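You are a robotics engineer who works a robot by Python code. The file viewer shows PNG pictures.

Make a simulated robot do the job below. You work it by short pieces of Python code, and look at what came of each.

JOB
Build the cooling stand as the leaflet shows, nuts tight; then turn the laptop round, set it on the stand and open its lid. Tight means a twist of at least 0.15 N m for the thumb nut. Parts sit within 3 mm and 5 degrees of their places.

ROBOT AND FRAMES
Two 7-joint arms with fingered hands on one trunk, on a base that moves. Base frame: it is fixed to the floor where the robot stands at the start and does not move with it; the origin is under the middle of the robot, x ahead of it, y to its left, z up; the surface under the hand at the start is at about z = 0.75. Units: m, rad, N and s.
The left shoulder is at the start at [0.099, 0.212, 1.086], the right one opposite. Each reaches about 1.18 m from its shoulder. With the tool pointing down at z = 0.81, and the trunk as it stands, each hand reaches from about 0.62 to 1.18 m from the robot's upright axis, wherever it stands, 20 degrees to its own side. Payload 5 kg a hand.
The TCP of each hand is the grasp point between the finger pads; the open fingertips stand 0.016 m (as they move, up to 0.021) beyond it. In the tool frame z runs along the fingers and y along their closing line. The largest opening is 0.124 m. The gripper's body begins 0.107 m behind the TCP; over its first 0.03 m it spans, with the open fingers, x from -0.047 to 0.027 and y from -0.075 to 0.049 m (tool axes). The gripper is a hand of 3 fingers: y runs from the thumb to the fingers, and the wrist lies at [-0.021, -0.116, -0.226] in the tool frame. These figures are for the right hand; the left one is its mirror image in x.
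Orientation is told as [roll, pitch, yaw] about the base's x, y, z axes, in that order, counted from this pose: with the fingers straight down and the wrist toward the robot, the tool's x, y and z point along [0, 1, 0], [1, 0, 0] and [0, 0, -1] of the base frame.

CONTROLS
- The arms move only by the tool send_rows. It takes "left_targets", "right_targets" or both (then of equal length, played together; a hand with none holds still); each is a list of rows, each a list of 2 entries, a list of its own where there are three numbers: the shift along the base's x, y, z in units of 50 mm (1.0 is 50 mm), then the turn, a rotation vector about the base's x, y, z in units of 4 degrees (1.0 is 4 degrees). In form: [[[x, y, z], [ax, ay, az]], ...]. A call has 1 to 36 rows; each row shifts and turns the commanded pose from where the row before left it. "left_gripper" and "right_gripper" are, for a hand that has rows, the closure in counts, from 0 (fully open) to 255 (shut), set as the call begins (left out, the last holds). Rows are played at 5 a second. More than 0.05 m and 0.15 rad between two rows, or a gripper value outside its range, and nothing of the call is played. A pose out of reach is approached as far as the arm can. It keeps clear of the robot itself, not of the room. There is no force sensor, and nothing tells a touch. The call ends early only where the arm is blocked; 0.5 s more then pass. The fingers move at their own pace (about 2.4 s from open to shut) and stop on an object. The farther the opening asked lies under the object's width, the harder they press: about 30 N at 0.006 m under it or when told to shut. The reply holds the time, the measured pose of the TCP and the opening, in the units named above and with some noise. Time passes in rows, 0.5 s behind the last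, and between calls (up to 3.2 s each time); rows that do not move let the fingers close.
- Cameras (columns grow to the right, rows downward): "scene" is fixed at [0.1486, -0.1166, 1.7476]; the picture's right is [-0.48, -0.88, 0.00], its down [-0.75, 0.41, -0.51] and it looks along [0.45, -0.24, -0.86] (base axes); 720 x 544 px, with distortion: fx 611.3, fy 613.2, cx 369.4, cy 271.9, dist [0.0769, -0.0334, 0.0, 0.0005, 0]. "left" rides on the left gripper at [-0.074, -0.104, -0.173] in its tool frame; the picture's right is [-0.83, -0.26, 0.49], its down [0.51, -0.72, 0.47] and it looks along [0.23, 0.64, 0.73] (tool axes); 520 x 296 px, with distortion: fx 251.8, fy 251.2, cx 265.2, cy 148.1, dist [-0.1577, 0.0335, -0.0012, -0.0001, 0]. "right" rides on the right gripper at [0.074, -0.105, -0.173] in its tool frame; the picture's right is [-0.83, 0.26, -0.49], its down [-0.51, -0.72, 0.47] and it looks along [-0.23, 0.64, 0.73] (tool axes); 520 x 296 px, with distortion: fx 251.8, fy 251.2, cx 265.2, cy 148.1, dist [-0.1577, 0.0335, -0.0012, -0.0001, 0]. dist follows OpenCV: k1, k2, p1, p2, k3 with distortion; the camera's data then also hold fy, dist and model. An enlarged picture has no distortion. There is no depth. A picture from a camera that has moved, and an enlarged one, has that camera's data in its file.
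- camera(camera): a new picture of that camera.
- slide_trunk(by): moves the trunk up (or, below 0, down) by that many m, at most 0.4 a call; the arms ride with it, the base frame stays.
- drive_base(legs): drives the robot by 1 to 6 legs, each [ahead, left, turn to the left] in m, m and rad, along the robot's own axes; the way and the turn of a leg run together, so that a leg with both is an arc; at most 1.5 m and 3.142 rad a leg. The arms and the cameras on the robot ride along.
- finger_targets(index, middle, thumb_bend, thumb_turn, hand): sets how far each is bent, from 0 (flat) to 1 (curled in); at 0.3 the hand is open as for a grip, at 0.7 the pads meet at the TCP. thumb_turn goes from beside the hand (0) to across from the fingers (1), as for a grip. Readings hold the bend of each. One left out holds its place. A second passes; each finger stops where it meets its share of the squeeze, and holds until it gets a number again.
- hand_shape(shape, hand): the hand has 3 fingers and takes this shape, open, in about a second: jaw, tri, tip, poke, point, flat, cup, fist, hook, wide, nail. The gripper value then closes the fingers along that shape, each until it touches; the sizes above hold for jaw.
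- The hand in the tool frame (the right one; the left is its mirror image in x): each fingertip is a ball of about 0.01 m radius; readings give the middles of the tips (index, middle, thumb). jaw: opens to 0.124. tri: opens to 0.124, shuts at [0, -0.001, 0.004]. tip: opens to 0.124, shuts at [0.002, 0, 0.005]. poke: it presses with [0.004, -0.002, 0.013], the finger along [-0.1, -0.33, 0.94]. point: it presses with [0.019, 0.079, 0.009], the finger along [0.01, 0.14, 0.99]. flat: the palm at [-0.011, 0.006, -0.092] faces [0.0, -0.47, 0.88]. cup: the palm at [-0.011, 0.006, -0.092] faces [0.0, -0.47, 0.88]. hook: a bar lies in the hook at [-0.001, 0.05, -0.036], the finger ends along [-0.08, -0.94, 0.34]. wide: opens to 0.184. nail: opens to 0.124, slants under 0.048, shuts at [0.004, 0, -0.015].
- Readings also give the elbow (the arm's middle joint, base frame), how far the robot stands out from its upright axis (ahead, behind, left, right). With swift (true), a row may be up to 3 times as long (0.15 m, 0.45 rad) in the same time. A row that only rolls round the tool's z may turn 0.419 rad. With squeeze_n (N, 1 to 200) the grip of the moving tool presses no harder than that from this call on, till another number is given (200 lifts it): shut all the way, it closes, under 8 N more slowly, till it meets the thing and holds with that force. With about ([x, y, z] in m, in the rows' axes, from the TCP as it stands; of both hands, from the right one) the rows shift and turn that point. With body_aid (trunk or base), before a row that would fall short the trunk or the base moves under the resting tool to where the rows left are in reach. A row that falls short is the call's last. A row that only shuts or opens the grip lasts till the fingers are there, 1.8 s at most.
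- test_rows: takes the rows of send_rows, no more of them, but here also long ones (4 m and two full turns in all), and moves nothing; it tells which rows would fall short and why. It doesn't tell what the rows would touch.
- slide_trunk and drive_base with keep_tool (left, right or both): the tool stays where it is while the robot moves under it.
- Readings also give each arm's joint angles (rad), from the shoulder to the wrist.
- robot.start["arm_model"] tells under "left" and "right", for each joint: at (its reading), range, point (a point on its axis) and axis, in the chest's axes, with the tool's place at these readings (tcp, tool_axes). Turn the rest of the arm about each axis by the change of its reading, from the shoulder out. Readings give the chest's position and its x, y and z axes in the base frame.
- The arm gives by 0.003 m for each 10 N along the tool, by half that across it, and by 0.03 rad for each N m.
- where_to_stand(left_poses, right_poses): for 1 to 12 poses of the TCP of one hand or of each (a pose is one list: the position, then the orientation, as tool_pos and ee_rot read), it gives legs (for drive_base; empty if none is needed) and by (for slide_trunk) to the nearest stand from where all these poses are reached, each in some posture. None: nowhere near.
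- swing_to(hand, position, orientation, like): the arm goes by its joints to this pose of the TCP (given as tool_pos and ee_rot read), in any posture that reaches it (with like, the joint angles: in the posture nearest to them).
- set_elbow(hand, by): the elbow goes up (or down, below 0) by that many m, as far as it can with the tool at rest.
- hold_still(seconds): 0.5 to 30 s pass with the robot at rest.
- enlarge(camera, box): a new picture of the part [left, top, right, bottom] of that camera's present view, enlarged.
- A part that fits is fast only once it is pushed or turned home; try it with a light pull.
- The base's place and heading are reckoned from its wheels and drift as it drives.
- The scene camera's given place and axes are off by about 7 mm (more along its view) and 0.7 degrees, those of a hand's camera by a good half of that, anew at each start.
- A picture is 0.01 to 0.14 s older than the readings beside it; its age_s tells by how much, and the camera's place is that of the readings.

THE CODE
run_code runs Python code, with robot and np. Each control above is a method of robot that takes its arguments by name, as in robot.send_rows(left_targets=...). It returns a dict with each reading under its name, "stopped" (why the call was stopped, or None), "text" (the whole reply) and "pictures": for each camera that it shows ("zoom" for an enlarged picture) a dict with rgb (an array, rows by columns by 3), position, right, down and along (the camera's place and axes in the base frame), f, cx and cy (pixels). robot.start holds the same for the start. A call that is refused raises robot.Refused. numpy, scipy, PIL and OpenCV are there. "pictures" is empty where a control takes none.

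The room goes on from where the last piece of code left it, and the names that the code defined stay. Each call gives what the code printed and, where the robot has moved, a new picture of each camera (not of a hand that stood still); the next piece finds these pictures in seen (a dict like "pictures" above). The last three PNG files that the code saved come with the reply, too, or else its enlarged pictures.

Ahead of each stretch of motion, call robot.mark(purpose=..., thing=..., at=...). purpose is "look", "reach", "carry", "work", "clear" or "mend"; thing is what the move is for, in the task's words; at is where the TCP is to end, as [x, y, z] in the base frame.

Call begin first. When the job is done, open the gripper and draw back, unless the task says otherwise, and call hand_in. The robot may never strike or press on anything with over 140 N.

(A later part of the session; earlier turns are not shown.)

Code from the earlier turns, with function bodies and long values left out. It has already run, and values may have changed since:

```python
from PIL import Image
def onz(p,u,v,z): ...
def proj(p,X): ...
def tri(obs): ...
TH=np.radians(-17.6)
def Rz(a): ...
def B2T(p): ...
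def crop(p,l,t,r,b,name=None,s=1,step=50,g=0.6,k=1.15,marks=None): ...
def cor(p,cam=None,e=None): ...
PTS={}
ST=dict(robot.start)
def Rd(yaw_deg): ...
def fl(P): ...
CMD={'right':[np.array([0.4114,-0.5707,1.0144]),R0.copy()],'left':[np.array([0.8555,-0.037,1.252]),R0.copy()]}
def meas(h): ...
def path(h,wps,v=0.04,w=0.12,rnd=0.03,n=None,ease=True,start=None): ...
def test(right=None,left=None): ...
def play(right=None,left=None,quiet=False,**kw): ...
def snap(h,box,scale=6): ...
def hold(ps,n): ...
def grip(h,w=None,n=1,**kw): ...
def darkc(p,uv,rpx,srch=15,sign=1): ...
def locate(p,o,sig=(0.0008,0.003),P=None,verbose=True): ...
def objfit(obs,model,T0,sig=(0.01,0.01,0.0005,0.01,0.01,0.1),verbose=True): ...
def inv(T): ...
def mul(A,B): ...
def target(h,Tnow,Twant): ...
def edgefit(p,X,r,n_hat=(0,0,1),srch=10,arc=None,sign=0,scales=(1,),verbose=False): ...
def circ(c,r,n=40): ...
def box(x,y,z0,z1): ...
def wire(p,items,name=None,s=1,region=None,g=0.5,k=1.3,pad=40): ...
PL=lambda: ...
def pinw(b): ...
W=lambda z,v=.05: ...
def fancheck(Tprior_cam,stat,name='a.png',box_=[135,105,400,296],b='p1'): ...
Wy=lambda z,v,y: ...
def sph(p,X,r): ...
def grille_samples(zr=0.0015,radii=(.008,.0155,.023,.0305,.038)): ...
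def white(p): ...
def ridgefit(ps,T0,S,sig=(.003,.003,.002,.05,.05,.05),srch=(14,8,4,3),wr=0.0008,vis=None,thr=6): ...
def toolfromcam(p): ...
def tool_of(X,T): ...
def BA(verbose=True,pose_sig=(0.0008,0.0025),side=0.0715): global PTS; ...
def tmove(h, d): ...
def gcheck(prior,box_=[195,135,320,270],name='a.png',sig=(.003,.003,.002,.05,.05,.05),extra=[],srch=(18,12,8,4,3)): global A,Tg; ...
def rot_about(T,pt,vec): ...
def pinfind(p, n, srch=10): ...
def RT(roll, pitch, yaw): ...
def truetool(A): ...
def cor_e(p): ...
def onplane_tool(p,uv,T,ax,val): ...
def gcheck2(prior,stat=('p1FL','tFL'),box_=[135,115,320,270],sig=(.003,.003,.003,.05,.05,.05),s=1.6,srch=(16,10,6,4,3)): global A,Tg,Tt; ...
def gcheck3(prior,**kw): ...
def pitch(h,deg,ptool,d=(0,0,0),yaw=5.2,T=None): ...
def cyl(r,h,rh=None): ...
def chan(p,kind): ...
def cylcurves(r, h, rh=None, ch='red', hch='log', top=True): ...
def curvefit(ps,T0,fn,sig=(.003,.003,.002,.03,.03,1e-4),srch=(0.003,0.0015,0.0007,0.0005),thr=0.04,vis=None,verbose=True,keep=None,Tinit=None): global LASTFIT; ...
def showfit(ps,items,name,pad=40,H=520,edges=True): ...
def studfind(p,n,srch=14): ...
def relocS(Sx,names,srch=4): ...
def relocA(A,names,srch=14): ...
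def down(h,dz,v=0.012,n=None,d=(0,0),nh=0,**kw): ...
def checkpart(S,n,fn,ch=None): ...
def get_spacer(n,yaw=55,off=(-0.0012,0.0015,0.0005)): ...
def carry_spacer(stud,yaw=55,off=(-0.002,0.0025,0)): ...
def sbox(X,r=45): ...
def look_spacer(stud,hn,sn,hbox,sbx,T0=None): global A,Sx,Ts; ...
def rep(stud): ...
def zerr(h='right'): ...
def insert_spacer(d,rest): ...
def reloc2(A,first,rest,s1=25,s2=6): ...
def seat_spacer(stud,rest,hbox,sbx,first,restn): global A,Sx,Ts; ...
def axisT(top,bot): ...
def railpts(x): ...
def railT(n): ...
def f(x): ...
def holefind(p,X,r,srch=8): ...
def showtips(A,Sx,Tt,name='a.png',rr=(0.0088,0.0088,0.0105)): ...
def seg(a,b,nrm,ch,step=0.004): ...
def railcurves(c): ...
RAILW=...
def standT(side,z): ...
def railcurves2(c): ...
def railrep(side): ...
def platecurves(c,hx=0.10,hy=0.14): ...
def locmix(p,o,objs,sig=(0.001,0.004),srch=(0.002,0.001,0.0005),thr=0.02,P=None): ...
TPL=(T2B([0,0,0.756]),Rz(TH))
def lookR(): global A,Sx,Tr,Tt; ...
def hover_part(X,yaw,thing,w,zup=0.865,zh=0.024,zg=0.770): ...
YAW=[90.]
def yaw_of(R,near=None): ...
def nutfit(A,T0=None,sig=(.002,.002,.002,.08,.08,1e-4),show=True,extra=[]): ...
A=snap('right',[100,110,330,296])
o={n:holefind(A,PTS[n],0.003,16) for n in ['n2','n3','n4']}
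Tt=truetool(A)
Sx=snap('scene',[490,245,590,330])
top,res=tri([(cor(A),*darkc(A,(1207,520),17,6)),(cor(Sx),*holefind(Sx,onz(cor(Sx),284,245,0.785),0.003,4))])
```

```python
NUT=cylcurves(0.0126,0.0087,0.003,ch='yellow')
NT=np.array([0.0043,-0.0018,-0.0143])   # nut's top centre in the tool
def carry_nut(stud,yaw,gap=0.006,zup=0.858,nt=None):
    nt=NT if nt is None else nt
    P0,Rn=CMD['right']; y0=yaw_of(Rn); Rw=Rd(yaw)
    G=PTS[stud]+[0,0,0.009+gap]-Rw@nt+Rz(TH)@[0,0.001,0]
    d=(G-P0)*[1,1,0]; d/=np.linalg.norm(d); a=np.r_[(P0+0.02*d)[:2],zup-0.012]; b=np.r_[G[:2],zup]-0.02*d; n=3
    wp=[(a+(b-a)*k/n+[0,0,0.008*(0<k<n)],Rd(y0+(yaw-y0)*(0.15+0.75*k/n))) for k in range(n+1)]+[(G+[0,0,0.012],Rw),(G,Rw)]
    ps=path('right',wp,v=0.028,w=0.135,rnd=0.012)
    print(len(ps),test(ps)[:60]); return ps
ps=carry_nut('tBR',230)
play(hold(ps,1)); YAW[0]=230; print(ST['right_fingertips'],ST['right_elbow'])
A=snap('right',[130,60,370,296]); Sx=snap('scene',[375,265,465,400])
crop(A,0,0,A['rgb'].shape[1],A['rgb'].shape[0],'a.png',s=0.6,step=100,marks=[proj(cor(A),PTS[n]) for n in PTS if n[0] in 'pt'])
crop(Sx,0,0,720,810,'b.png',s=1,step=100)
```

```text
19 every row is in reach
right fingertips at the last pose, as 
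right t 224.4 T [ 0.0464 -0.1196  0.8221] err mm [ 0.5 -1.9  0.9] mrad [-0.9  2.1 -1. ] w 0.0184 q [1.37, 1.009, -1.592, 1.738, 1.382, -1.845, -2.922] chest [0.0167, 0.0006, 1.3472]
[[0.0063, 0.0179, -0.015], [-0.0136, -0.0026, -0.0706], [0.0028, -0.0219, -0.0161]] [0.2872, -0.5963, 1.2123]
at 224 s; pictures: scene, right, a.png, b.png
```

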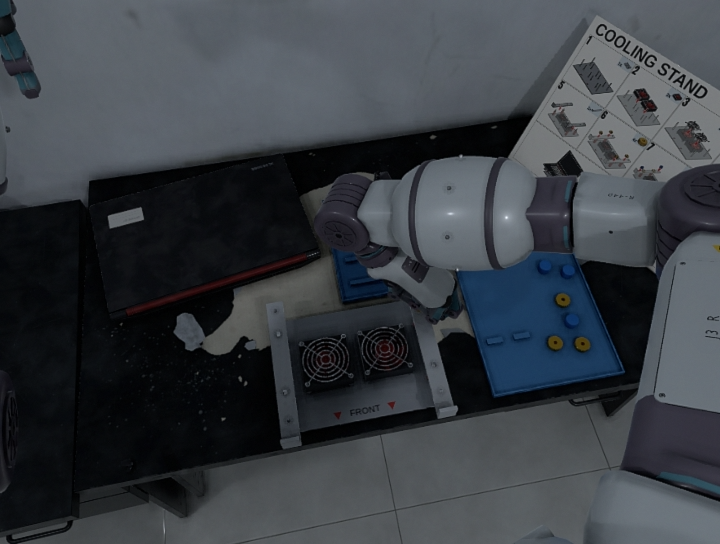

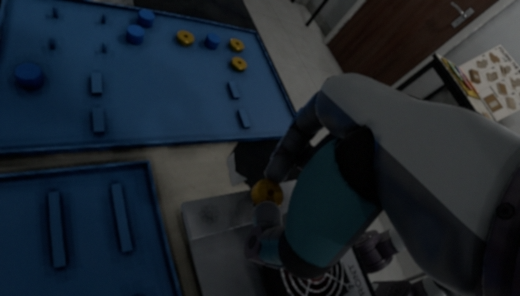

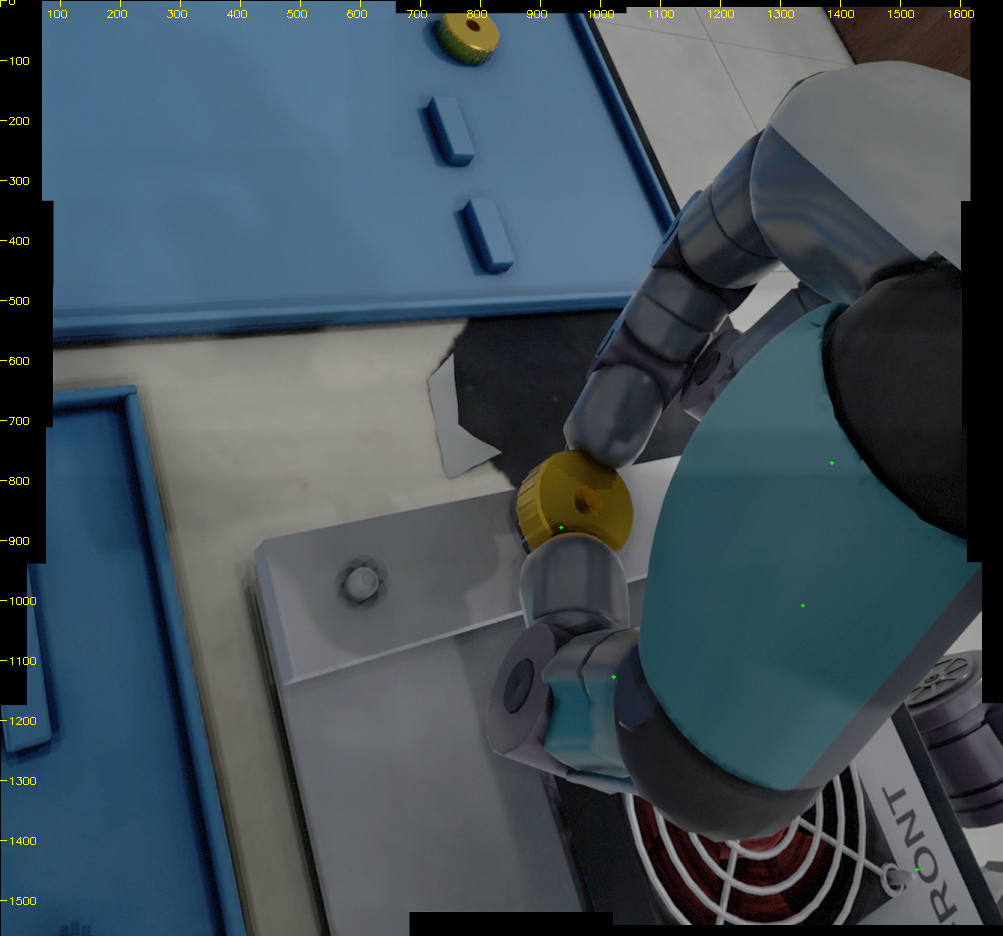

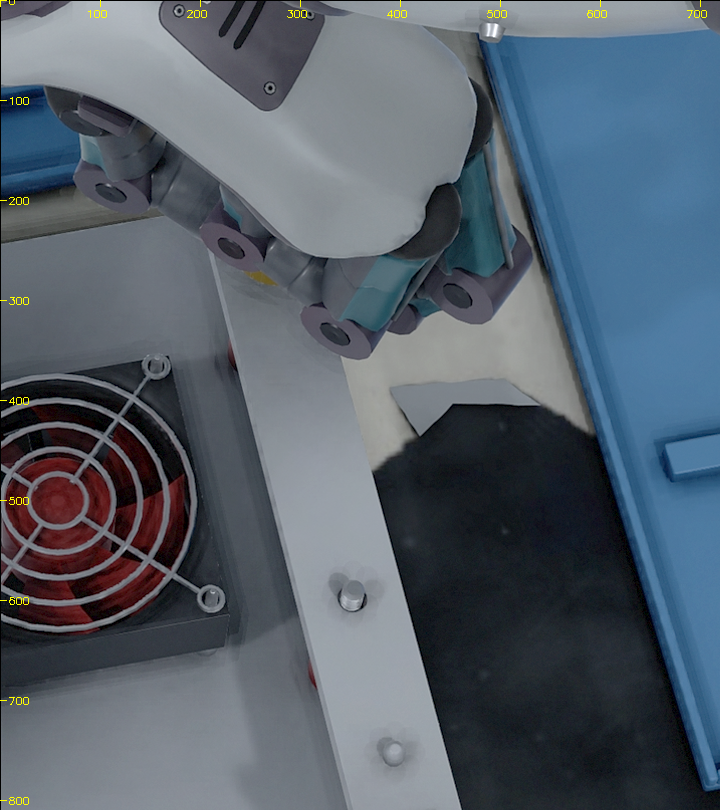

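```python
S8=snap('scene',[255,260,480,455])
ZR=0.8106
RTS={s:curvefit([S8],standT(s,ZR),railcurves2,sig=(.002,.002,1e-4,1e-4,1e-4,.02),thr=0.02,srch=(0.0015,0.0007,0.0005)) for s in 'LR'}
def railflat(c): return [x for x in railcurves2(c) if len(x[0])!=32]
for s in 'LR':
    for k,x in (('B',.095),('F',-.095)): PTS['g'+k+s]=RTS[s][0]+RTS[s][1]@[x,0,0.0065]
o={'p2FL':pinfind(A,'p2FL',14),'n3':holefind(A,PTS['n3'],0.003,20)}
locate(A,o,sig=(0.0015,0.004)); locmix(A,o,[(RTS['R'],railflat),(TPL,platecurves)],sig=(0.0015,0.004))
a=wire(A,[(RTS['R'],RAILW,(0,255,0)),((PTS['gBR'],Rz(TH)),cyl(0.003,0.0065,0.001),(255,255,0)),(TPL,[[(.1,.14,0),(.1,-.14,0),(-.1,-.14,0)]],(0,200,255))],'b.png',s=0.9,region=[350,600,1600,1500])
Tt=truetool(A); print(B2T(Tt[0]))
Tn=nutfit(A,(Tt[0]+Tt[1]@NT,Rz(TH)),sig=(.002,.002,.0005,.05,.05,1e-4))
print('nut bottom - stud top',1000*Rz(TH).T@(Tn[0]-[0,0,0.009]-PTS['tBR']))
```

```text
fit T [0.0002 0.1203 0.8106] rot deg [ 0.   -0.    0.29] n [129] med res px 0.71
fit T [ 0.001  -0.1195  0.8106] rot deg [-0.   -0.    0.04] n [79] med res px 0.24
view e [ 0.0008 -0.0006  0.0017 -0.0007  0.0003 -0.0043] res px {'p2FL': 0.1, 'n3': 0.2}
e [ 0.0002  0.0009  0.0019  0.0032  0.0026 -0.0063] n 56 med px 0.75 pts [ 0.2 -0.7  0.3  0.1]
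[ 0.0458 -0.1198  0.8209]
fit T [ 0.0509 -0.1212  0.8351] rot deg [-1.15 -2.    0.  ] n [53] med res px 0.55
nut in tool mm [  4.7  -2.  -14.2] axis in tool deg [-2.5  0.9]
nut bottom - stud top [ 0.5747 -1.1446  5.6242]
at 224 s; pictures: b.png, a.png
```

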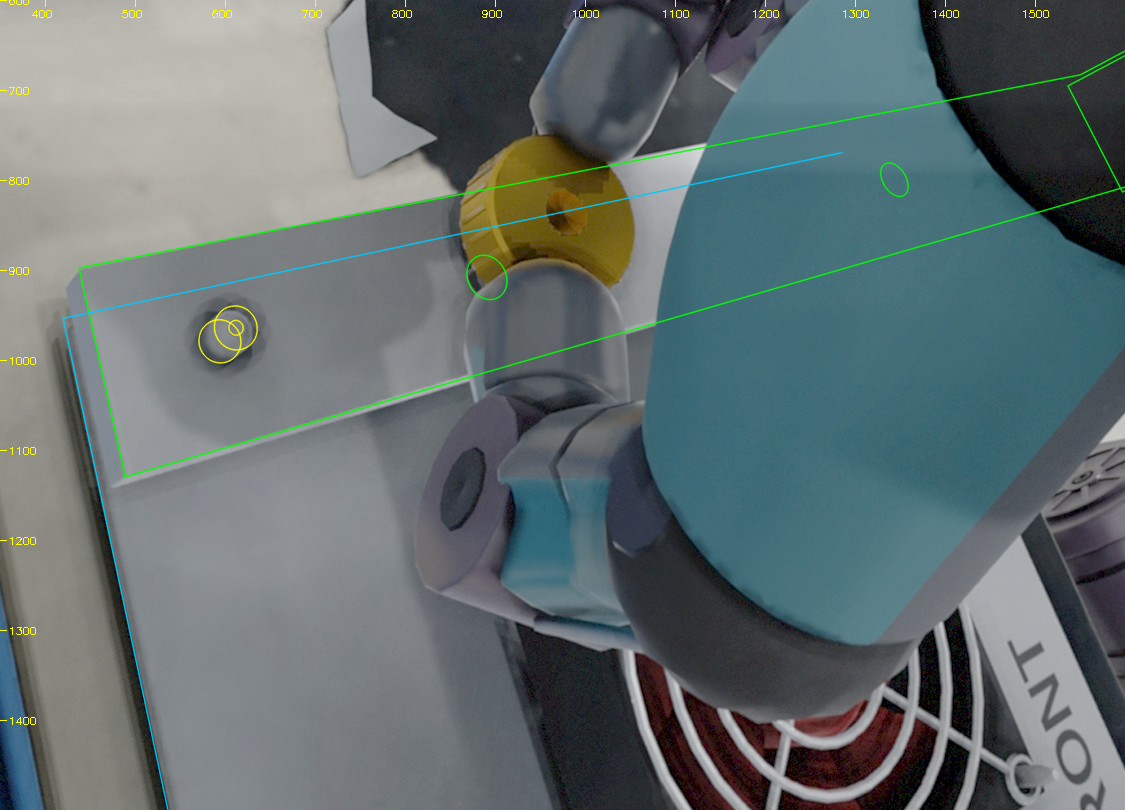

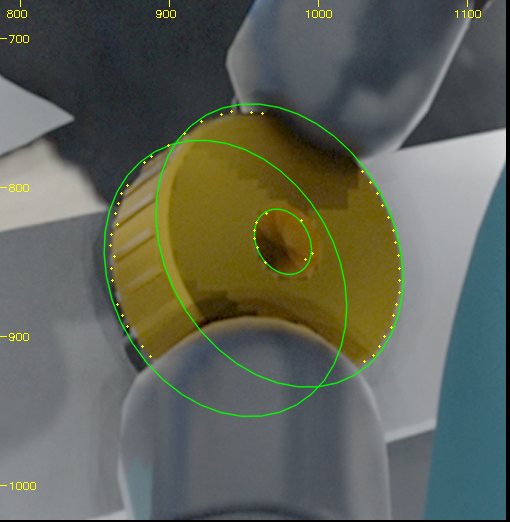

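```python
def lookB(A,o0,srch=20):
    o={n:(pinfind(A,n,srch) if n[0]=='p' else holefind(A,PTS[n],0.003,srch) if n[0]=='n' else studfind(A,n,srch)) for n in o0}
    if o: locate(A,o,sig=(0.0015,0.004),verbose=False)
    return o
play(hold(path('right',[tmove('right',[-0.0005,0.001,-0.003]),tmove('right',[-0.0005,0.001,-0.009])],v=0.003,rnd=0.001,n=4),1)); print(ST['right_fingertips'])
A=snap('right',[130,50,370,296]); o=lookB(A,['p2FL','n3']); locmix(A,o,[(RTS['R'],railflat),(TPL,platecurves)],sig=(0.0015,0.004)); Tt=truetool(A); print(B2T(Tt[0]))
Tn=nutfit(A,(Tt[0]+Tt[1]@NT,Rz(TH)),sig=(.002,.002,.002,.05,.05,1e-4))
print('nut bottom - stud top',1000*Rz(TH).T@(Tn[0]-[0,0,0.009]-PTS['tBR']))
```

```text
right t 225.5 T [ 0.0457 -0.1183  0.8125] err mm [ 0.3 -1.6  0.3] mrad [-2.4  3.3 -1. ] w 0.0185 q [1.36, 1.0, -1.593, 1.726, 1.375, -1.834, -2.923] chest [0.0168, 0.0007, 1.3472]
[[0.0063, 0.0179, -0.015], [-0.0136, -0.0026, -0.0706], [0.0028, -0.0219, -0.0161]]
e [ 0.0002  0.0015  0.0017  0.0061  0.003  -0.005 ] n 53 med px 0.7 pts [ 0.1 -0.7  0.4  0. ]
[ 0.0457 -0.1183  0.8121]
fit T [ 0.0506 -0.1196  0.8264] rot deg [-0.61 -1.05  0.  ] n [55] med res px 0.56
nut in tool mm [  4.5  -2.  -14.3] axis in tool deg [-1.5  0.8]
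nut bottom - stud top [ 0.3143  0.4591 -3.1071]
at 226 s; pictures: scene, right, a.png
```

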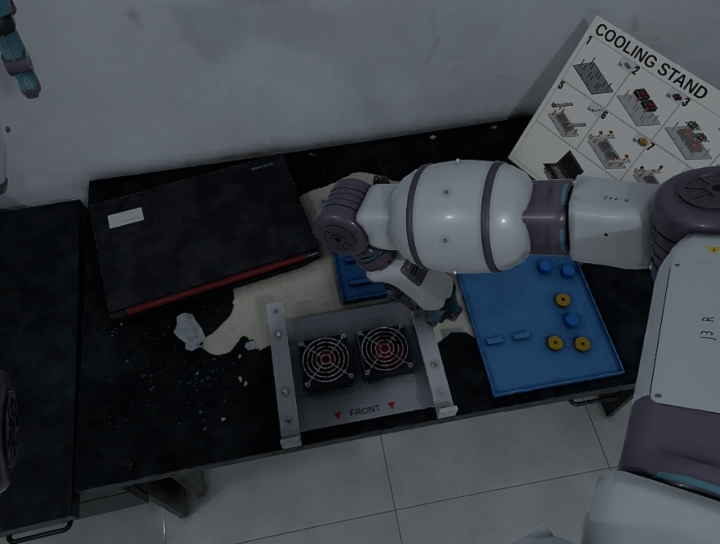

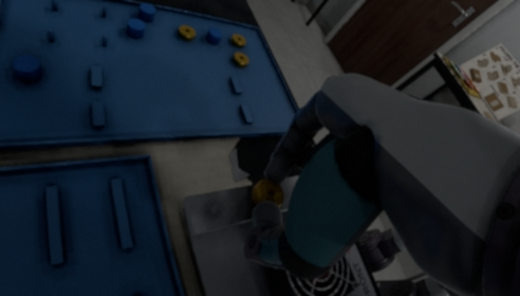

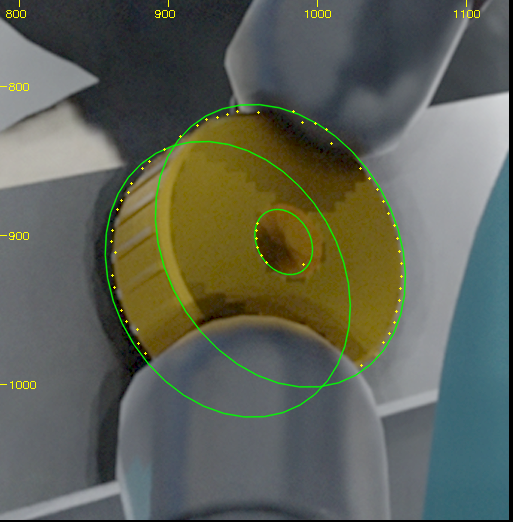

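```python
def lookNut(stud,o0,box=[130,50,370,296],show=True):
    global A,Tt,Tn
    A=snap('right',box); o=lookB(A,o0); locmix(A,o,[(RTS[stud[2]],railflat),(TPL,platecurves)],sig=(0.0015,0.004)); Tt=truetool(A); print('tool',B2T(Tt[0]))
    Tn=nutfit(A,(Tt[0]+Tt[1]@NT,Rz(TH)),sig=(.002,.002,.002,.05,.05,1e-4),show=show)
    print('nut bottom - stud top',(1000*Rz(TH).T@(Tn[0]-[0,0,0.009]-PTS[stud])).round(1))
down('right',0.004,n=2,nh=1); print(ST['right_fingertips'])
lookNut('tBR',['p2FL','n3'])
```

```text
right t 226.3 T [ 0.0456 -0.1182  0.809 ] err mm [ 0.3 -1.5  0.8] mrad [-0.9  2.1 -1. ] w 0.0186 q [1.356, 0.997, -1.595, 1.723, 1.372, -1.831, -2.925] chest [0.0163, 0.0009, 1.3473]
[[0.0051, 0.0166, -0.0147], [-0.0136, -0.0026, -0.0706], [0.0028, -0.0219, -0.0161]]
e [ 0.0001  0.0015  0.0003  0.0042  0.0027 -0.0066] n 60 med px 0.73 pts [ 0.2 -0.7  0.3  0.1]
tool [ 0.0454 -0.1183  0.8093]
fit T [ 0.0503 -0.1193  0.8247] rot deg [-1.31 -1.48  0.  ] n [58] med res px 0.52
nut in tool mm [  4.4  -2.2 -15.4] axis in tool deg [-2.2  0.5]
nut bottom - stud top [ 0.   0.8 -4.8]
at 226 s; pictures: scene, a.png
```

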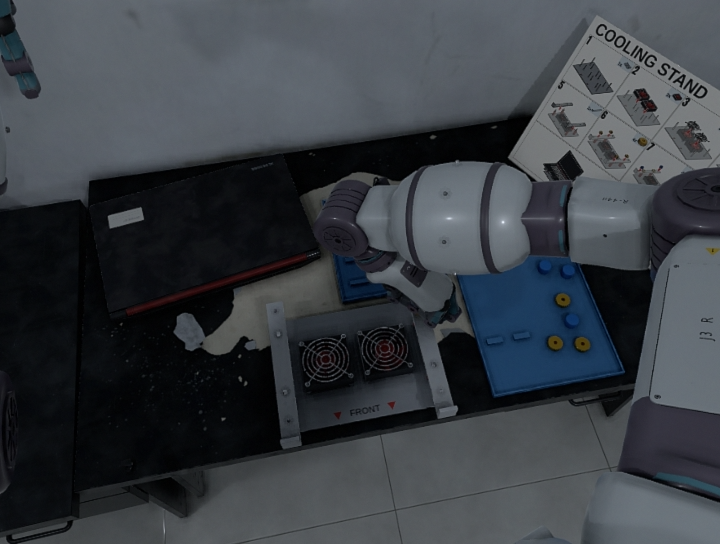

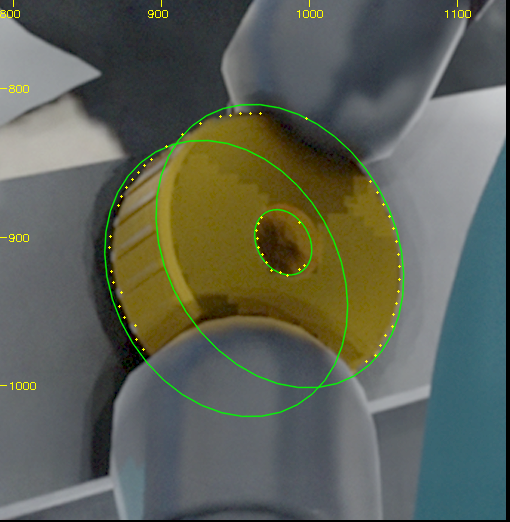

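```python
def turn_rows(y1,dz,ctr_tool,w=0.14,d=(0,0),ease=True):
    P0,Rn=CMD['right']; y0=yaw_of(Rn); C=P0+Rn@np.array(ctr_tool); a=np.radians(y1-y0); n=int(np.ceil(abs(a)/w+(1 if ease else 0)))
    wt=np.ones(n)
    if ease and n>2: wt[0]=wt[-1]=0.5
    out=[]
    for f in np.cumsum(wt)/wt.sum():
        R=Rz(a*f)@Rn; out.append((C+f*(Rz(TH)@[d[0],d[1],dz])-R@np.array(ctr_tool),R))
    return out
def turn(y1,dz,ctr,w=0.14,d=(0,0),**kw):
    ps=turn_rows(y1,dz,ctr,w,d)
    for i in range(0,len(ps),36): r=play(ps[i:i+36],**kw)
    YAW[0]=y1; print('tips',ST['right_fingertips']); return r
robot.mark(purpose='work',thing='thumb nut',at=fl(meas('right')[0]))
A0=A; CT=[0.0044,-0.0021,0]
turn(120,-0.001,CT,w=0.2,right_gripper=255,squeeze_n=9)
A=snap('right',[60,30,370,296]); Sx=snap('scene',[375,265,465,400])
crop(A,0,0,A['rgb'].shape[1],A['rgb'].shape[0],'b.png',s=0.5,step=100,marks=[proj(cor(A),PTS[n]) for n in PTS if n[0] in 'ptg' and len(n)==3 or n[0]=='p'])
crop(Sx,0,0,720,500,'c.png',s=1,step=100)
```

```text
right t 228.8 T [ 0.0542 -0.1164  0.8099] err mm [ 1.4 -2.5  2.7] mrad [4.9 7.5 1.7] w 0.018 q [1.127, 1.22, -1.333, 1.609, 2.028, -1.129, -1.684] chest [0.0142, -0.0002, 1.3472]
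tips [[0.0051, 0.0166, -0.0147], [-0.0136, -0.0026, -0.0706], [0.0028, -0.0221, -0.0169]]
at 229 s; pictures: scene, right, b.png, c.png
```

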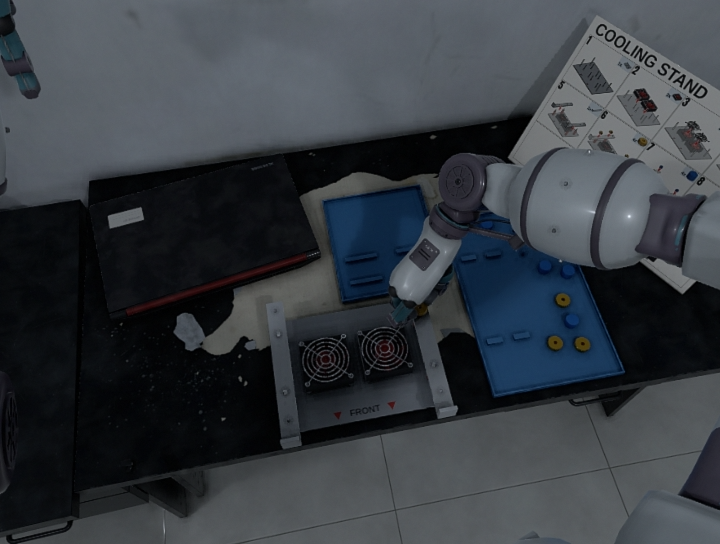

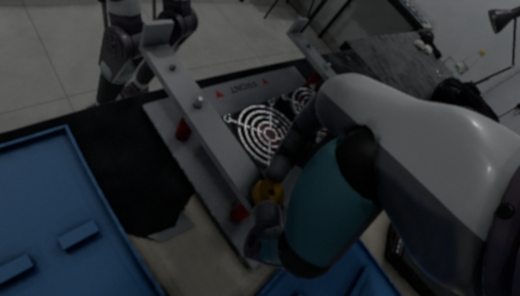

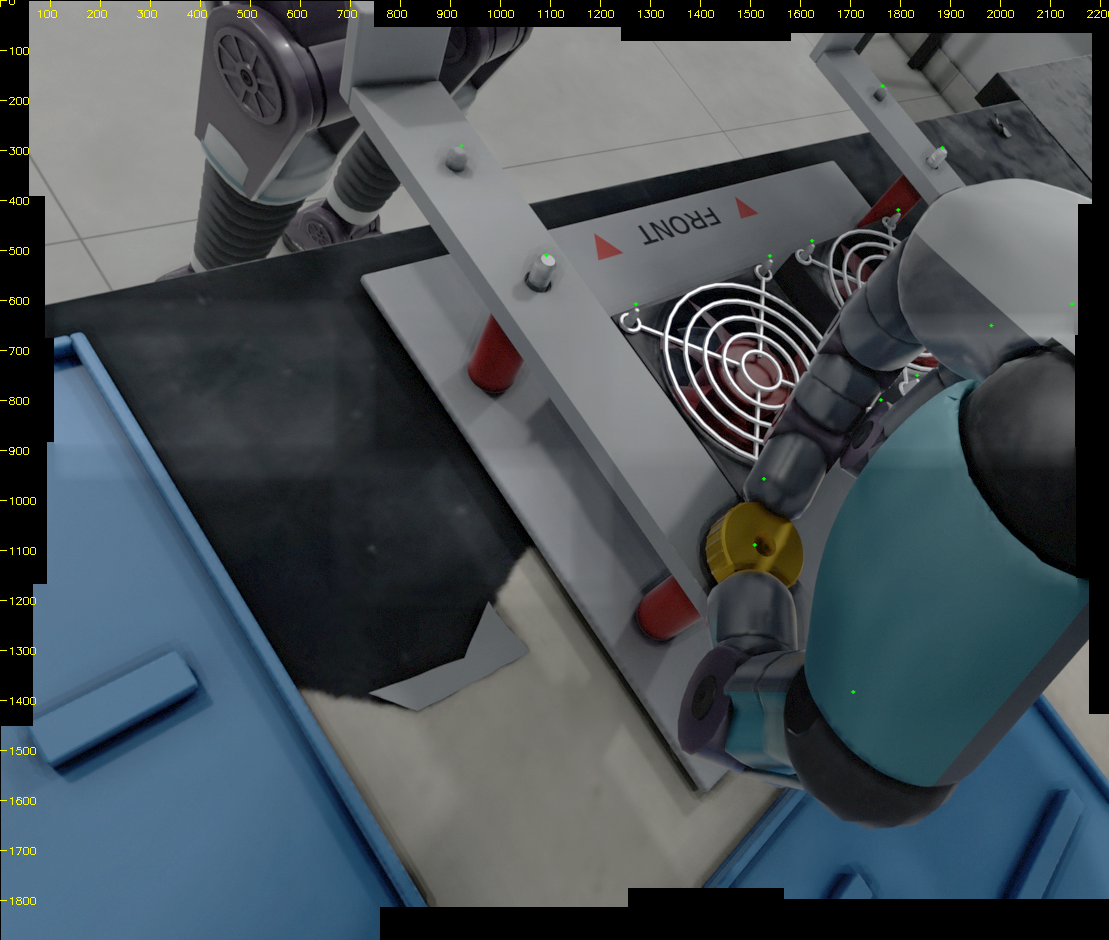

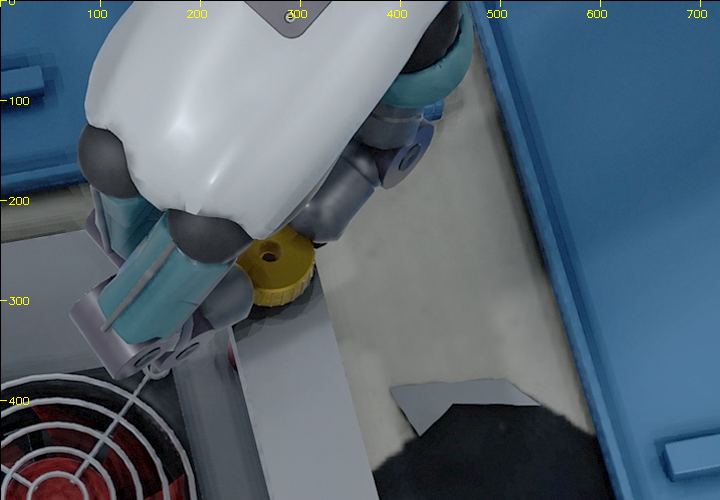

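```python
o=lookB(A,['tFR','p2FR','p2FL','tFL'],12); locmix(A,o,[(RTS['R'],railflat),(TPL,platecurves)],sig=(0.0015,0.004)); Tt=truetool(A); print(B2T(Tt[0]))
def nutz(p,stud,z0,srch=0.004):
    # height of the nut's top on the stud's axis, by its hole and outline in one picture
    T=curvefit([p],(np.r_[PTS[stud][:2],z0],Rz(TH)),NUT,sig=(1e-4,1e-4,.005,1e-3,1e-3,1e-4),srch=(srch,0.002,0.001,0.0005),thr=0.03); return T
Tn=nutfit(A,(Tt[0]+Tt[1]@[0.0044,-0.0022,-0.0154],Rz(TH)),extra=[Sx])
nutz(A,'tBR',0.824); nutz(Sx,'tBR',0.824)
def nutcrop(p,s=3):
    c=proj(cor(p),truetool(p)[0]+truetool(p)[1]@[0.0044,-0.002,-0.011]); return crop(p,c[0]-120,c[1]-120,c[0]+120,c[1]+120,None,s=s,step=0)
Image.fromarray(np.hstack([nutcrop(A0,2.5),nutcrop(A,2.5)])).save('b.png')
```

```text
e [-0.0013 -0.0037  0.0007 -0.0065  0.0041 -0.0057] n 189 med px 0.85 pts [-0.9  2.3 -1.  -1.4 -0.1 -2.2  0.  -0.1]
[ 0.0525 -0.1154  0.8095]
fit T [ 0.0496 -0.1199  0.8253] rot deg [-2.    2.34  0.  ] n [59, 32] med res px 0.79
nut in tool mm [  4.7  -2.3 -15.8] axis in tool deg [-3.2  0.9]
fit T [ 0.0501 -0.1201  0.8249] rot deg [-0.  0. -0.] n [41] med res px 1.33
fit T [ 0.0503 -0.1201  0.8245] rot deg [-0.  0. -0.] n [34] med res px 0.7
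at 229 s; pictures: a.png, b.png
```

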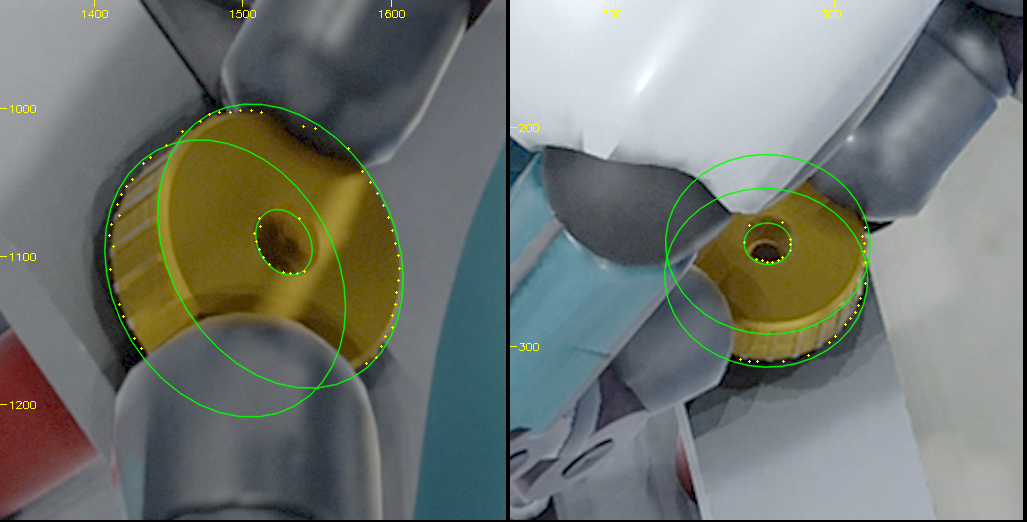

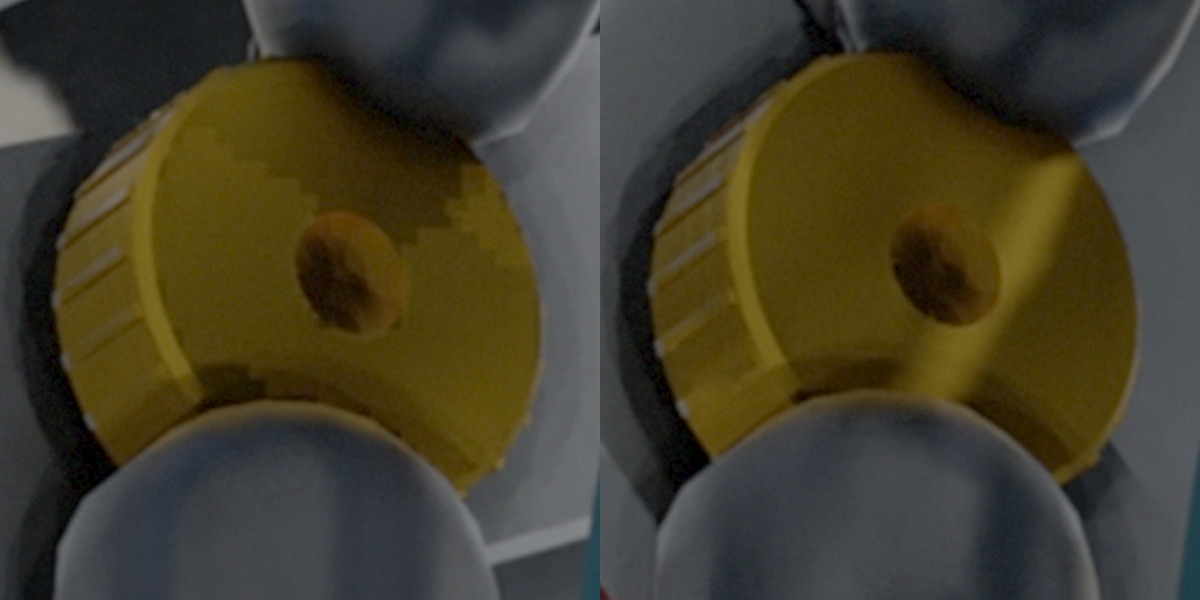

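```python
A1=A; SxA=Sx
print(test(turn_rows(-75,0,CT,0.2))[:200])
turn(-75,0.0,CT,w=0.22)
A=snap('right',[60,30,370,296]); Sx=snap('scene',[375,265,465,400])
crop(A,0,0,A['rgb'].shape[1],A['rgb'].shape[0],'b.png',s=0.5,step=100,marks=[proj(cor(A),PTS[n]) for n in PTS if n[0] in 'ptgnc' and len(n)<=3 or n[0]=='p'])
crop(Sx,0,0,720,500,'c.png',s=1,step=100)
Image.fromarray(np.hstack([nutcrop(A1,2.5),nutcrop(A,2.5)])).save('a.png')
```

```text
every row is in reach
right fingertips at the last pose, as now bent (base frame): [[0.518, -0.431, 0.822], [0.501, -0.41, 0.878], [0.517, -0.392, 0.824]]
right t 232.7 T [ 0.0466 -0.1242  0.8094] err mm [ 0.2 -3.1  2.2] mrad [-2.3 -6.8  9.1] w 0.0178 q [0.817, 1.037, -1.035, 1.997, 0.572, -1.923, 2.435] chest [0.0159, -0.0003, 1.3469]
tips [[0.0051, 0.0166, -0.0147], [-0.0136, -0.0026, -0.0706], [0.0016, -0.0215, -0.0161]]
at 233 s; pictures: scene, right, b.png, c.png, a.png
```

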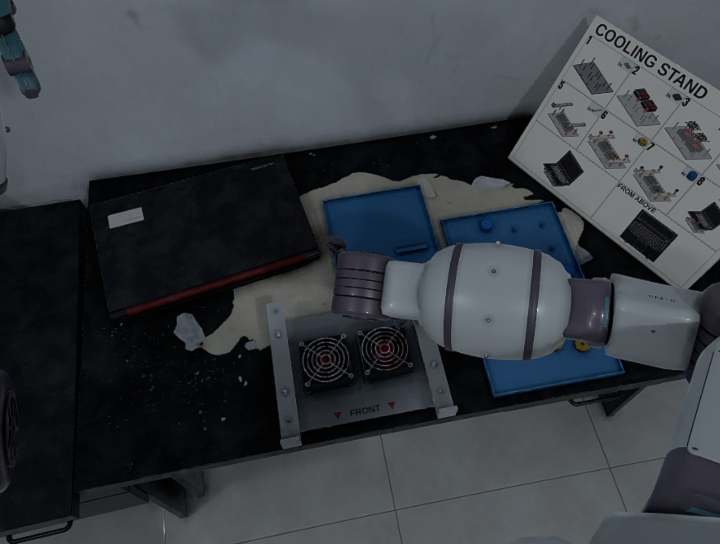

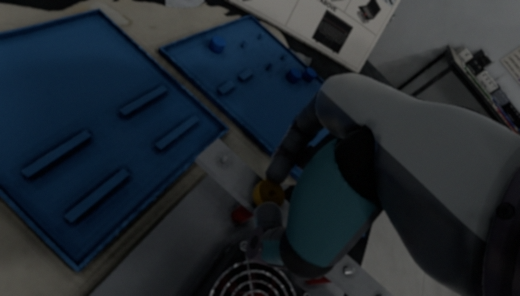

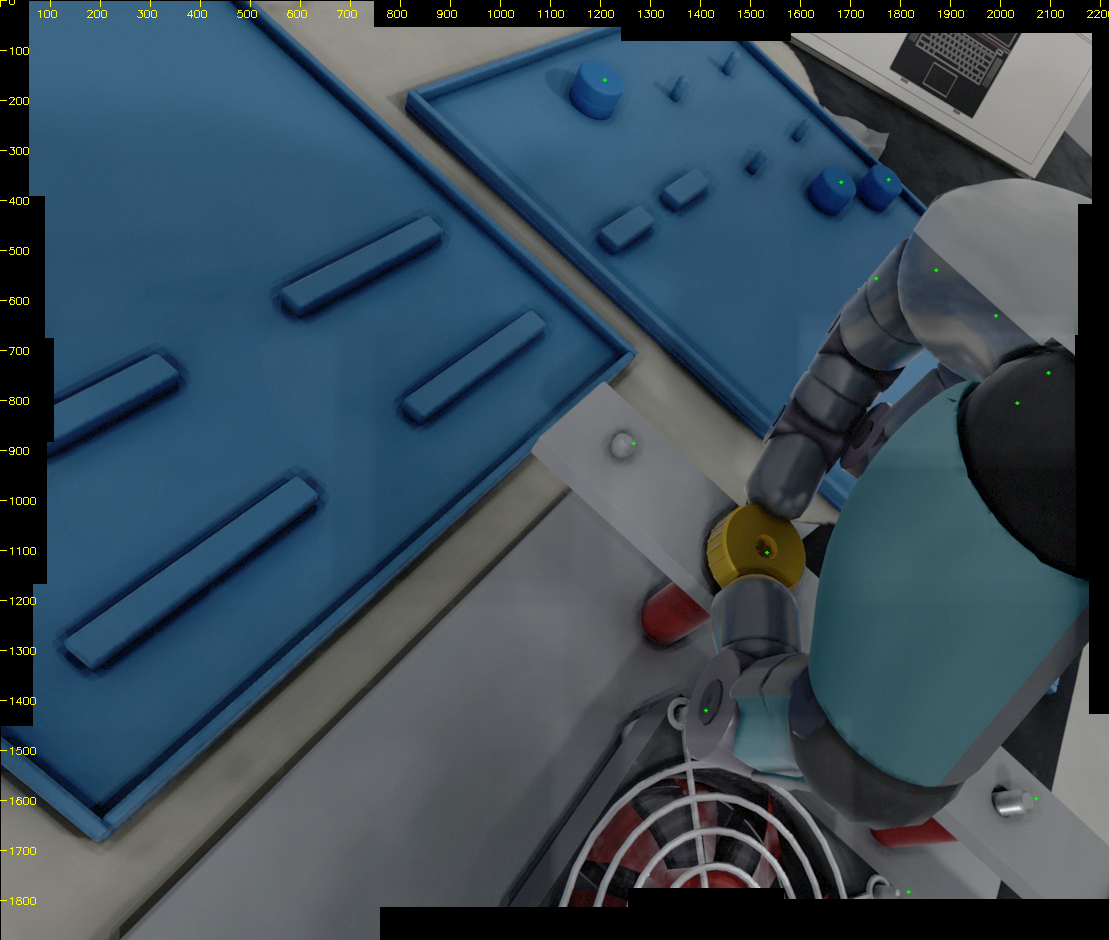

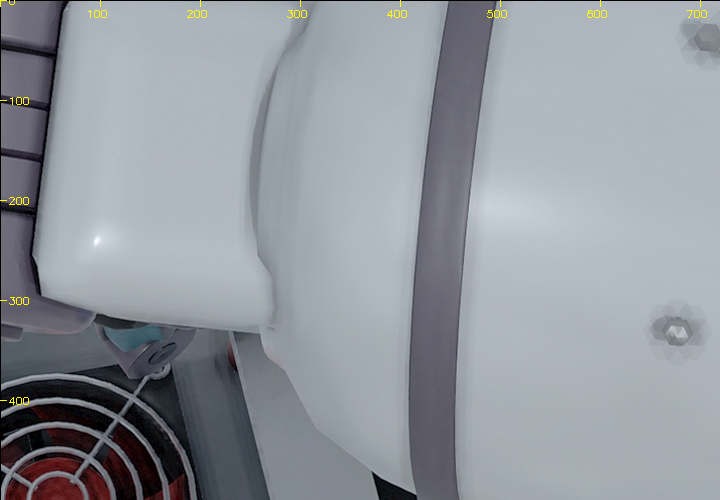

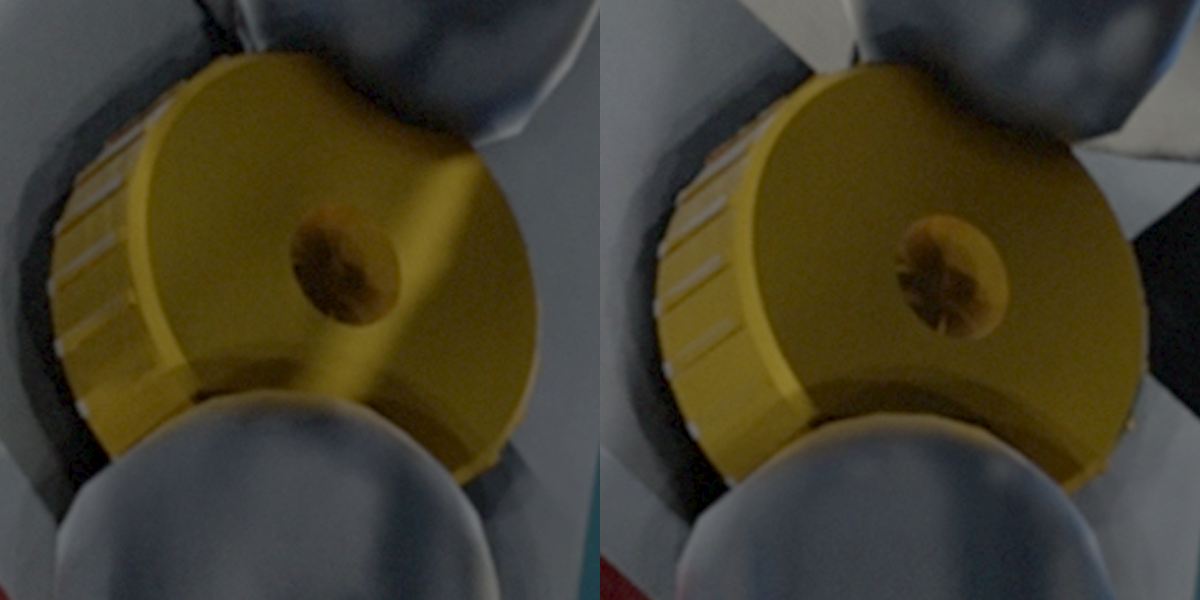

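```python
A.pop('e',None)
o={'tFR':edgefit(A,PTS['tFR'],0.002,srch=35,sign=-1)}; locate(A,o,sig=(0.0015,0.004))
o['p2FR']=pinfind(A,'p2FR',8); locate(A,o,sig=(0.0015,0.004))
locmix(A,o,[(RTS['R'],railflat),(TPL,platecurves)],sig=(0.0015,0.004)); Tt=truetool(A); print(B2T(Tt[0]))
Tn=nutz(A,'tBR',0.8235)
wire(A,[(RTS['R'],RAILW,(0,255,0)),((PTS['gBR'],Rz(TH)),cyl(0.003,0.0065,0.001),(255,255,0)),(Tn,cyl(0.0126,0.0087,0.003),(255,0,0)),((PTS['tFR'],Rz(TH)),cyl(0.003,0.01,0.002),(255,255,0))],'b.png',s=0.9,region=[1000,700,2200,1850])
Tn=nutfit(A,Tn)
```

```text
view e [ 0.0014 -0.0005 -0.0003  0.0006  0.0022 -0.0014] res px {'tFR': 0.1}
view e [ 0.0024  0.0007  0.0014 -0.0009 -0.002  -0.0078] res px {'tFR': 0.9, 'p2FR': 1.0}
e [ 0.0027 -0.0004  0.0013 -0.004  -0.0019 -0.0041] n 66 med px 0.3 pts [-1.3 -0.7  1.4  0.7]
[ 0.047  -0.1236  0.8085]
fit T [ 0.0503 -0.1201  0.8237] rot deg [ 0. -0. -0.] n [54] med res px 0.71
fit T [ 0.0503 -0.1199  0.8243] rot deg [ 1.95 -1.33 -0.  ] n [53] med res px 0.57
nut in tool mm [  4.3  -2.7 -15.7] axis in tool deg [-1.5  1.6]
at 233 s; pictures: b.png, a.png
```

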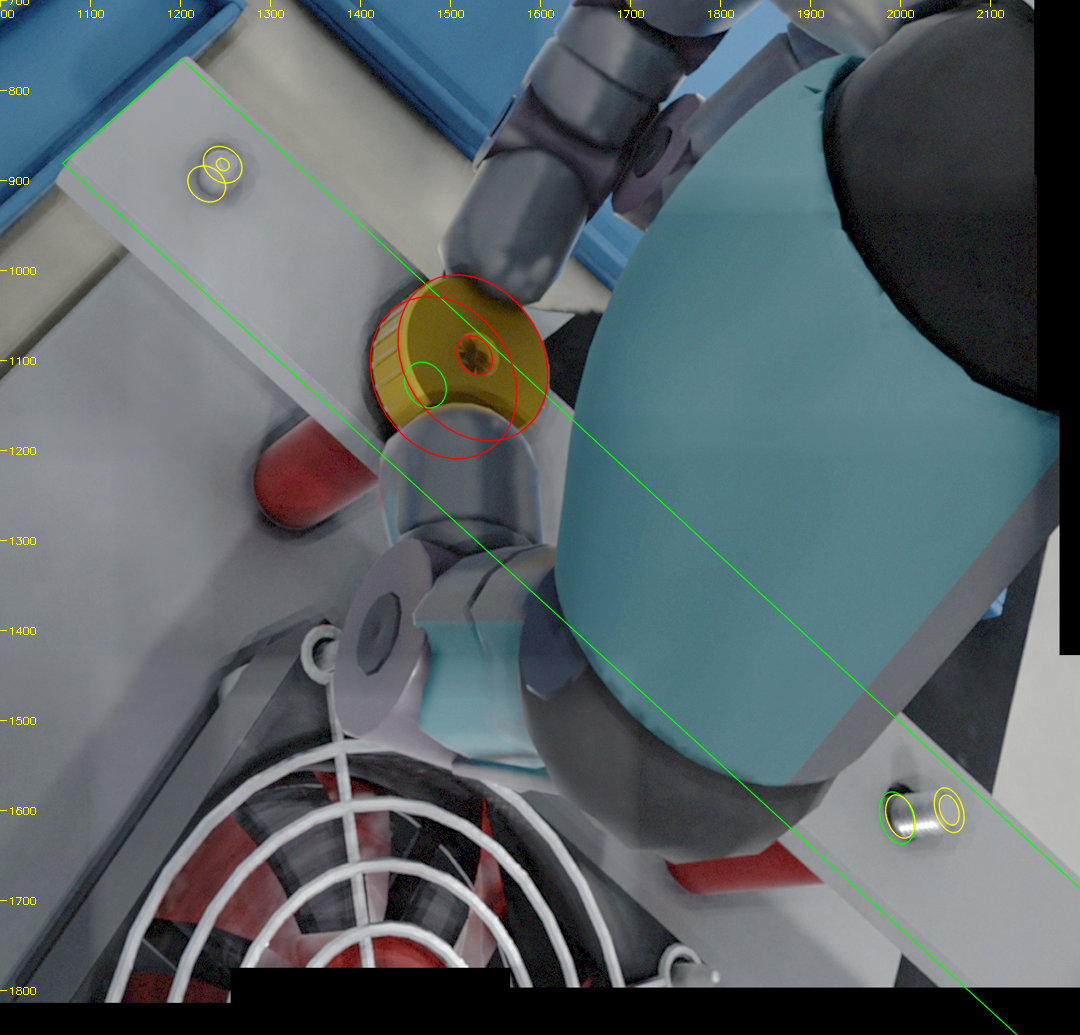

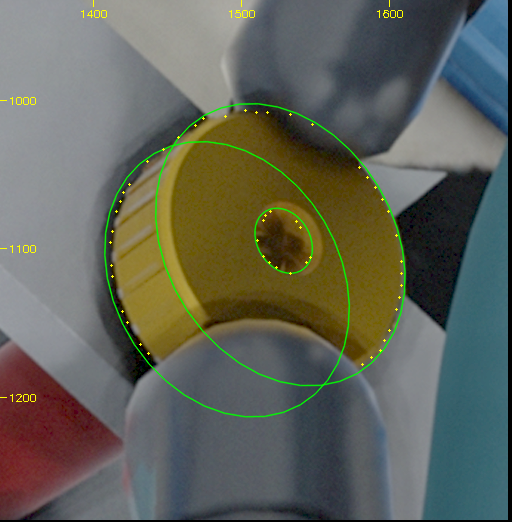

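```python
grip('right',0.035,1,squeeze_n=200)
CT=[0.004,-0.0012,0]
turn(120,0.003,CT,w=0.25,d=(0,0.0005))
Sx=snap('scene',[395,285,455,335])
def holez(S,stud,z0):
    uv=holefind(S,np.r_[PTS[stud][:2],z0],0.003,5); zs=np.arange(0.815,0.83,0.00005); d=np.linalg.norm(proj(cor(S),np.c_[np.tile(PTS[stud][:2],(len(zs),1)),zs])-uv,axis=1); return round(zs[d.argmin()],5),d.min().round(2)
print(holez(SxA,'tBR',0.8245),holez(Sx,'tBR',0.8235)); Tn=nutz(Sx,'tBR',0.8235)
def scrop(S,X,r=60,s=4.5): c=proj(cor(S),X); return crop(S,c[0]-r,c[1]-r,c[0]+r,c[1]+r,None,s=s,step=0)
Image.fromarray(np.hstack([scrop(SxA,PTS['tBR']),scrop(Sx,PTS['tBR'])])).save('a.png')
```

```text
right t 234.1 T [ 0.0467 -0.1228  0.808 ] err mm [ 0.3 -1.7  0.8] mrad [-5.  -4.5  9.1] w 0.0365 q [0.819, 1.033, -1.037, 1.993, 0.572, -1.925, 2.433] chest [0.0159, -0.0005, 1.3469]
tips [[0.0046, 0.0265, -0.0147], [-0.0133, -0.0054, -0.058], [0.0022, -0.0293, -0.0174]] bend [0.7, 0.94, 0.5, 1.0]
right t 238.1 T [ 0.0537 -0.1175  0.8102] err mm [ 0.9 -2.1  0. ] mrad [3.5 2.  2.7] w 0.0357 q [1.155, 1.229, -1.368, 1.616, 2.035, -1.117, -1.688] chest [0.0159, -0.0006, 1.3471]
tips [[0.0046, 0.0265, -0.0147], [-0.0133, -0.004, -0.0568], [0.0019, -0.0285, -0.0172]]
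(np.float64(0.825), np.float64(0.38)) (np.float64(0.8248), np.float64(0.44))
fit T [ 0.0503 -0.1201  0.8238] rot deg [ 0.  0. -0.] n [50] med res px 0.74
at 238 s; pictures: scene, right, a.png
```

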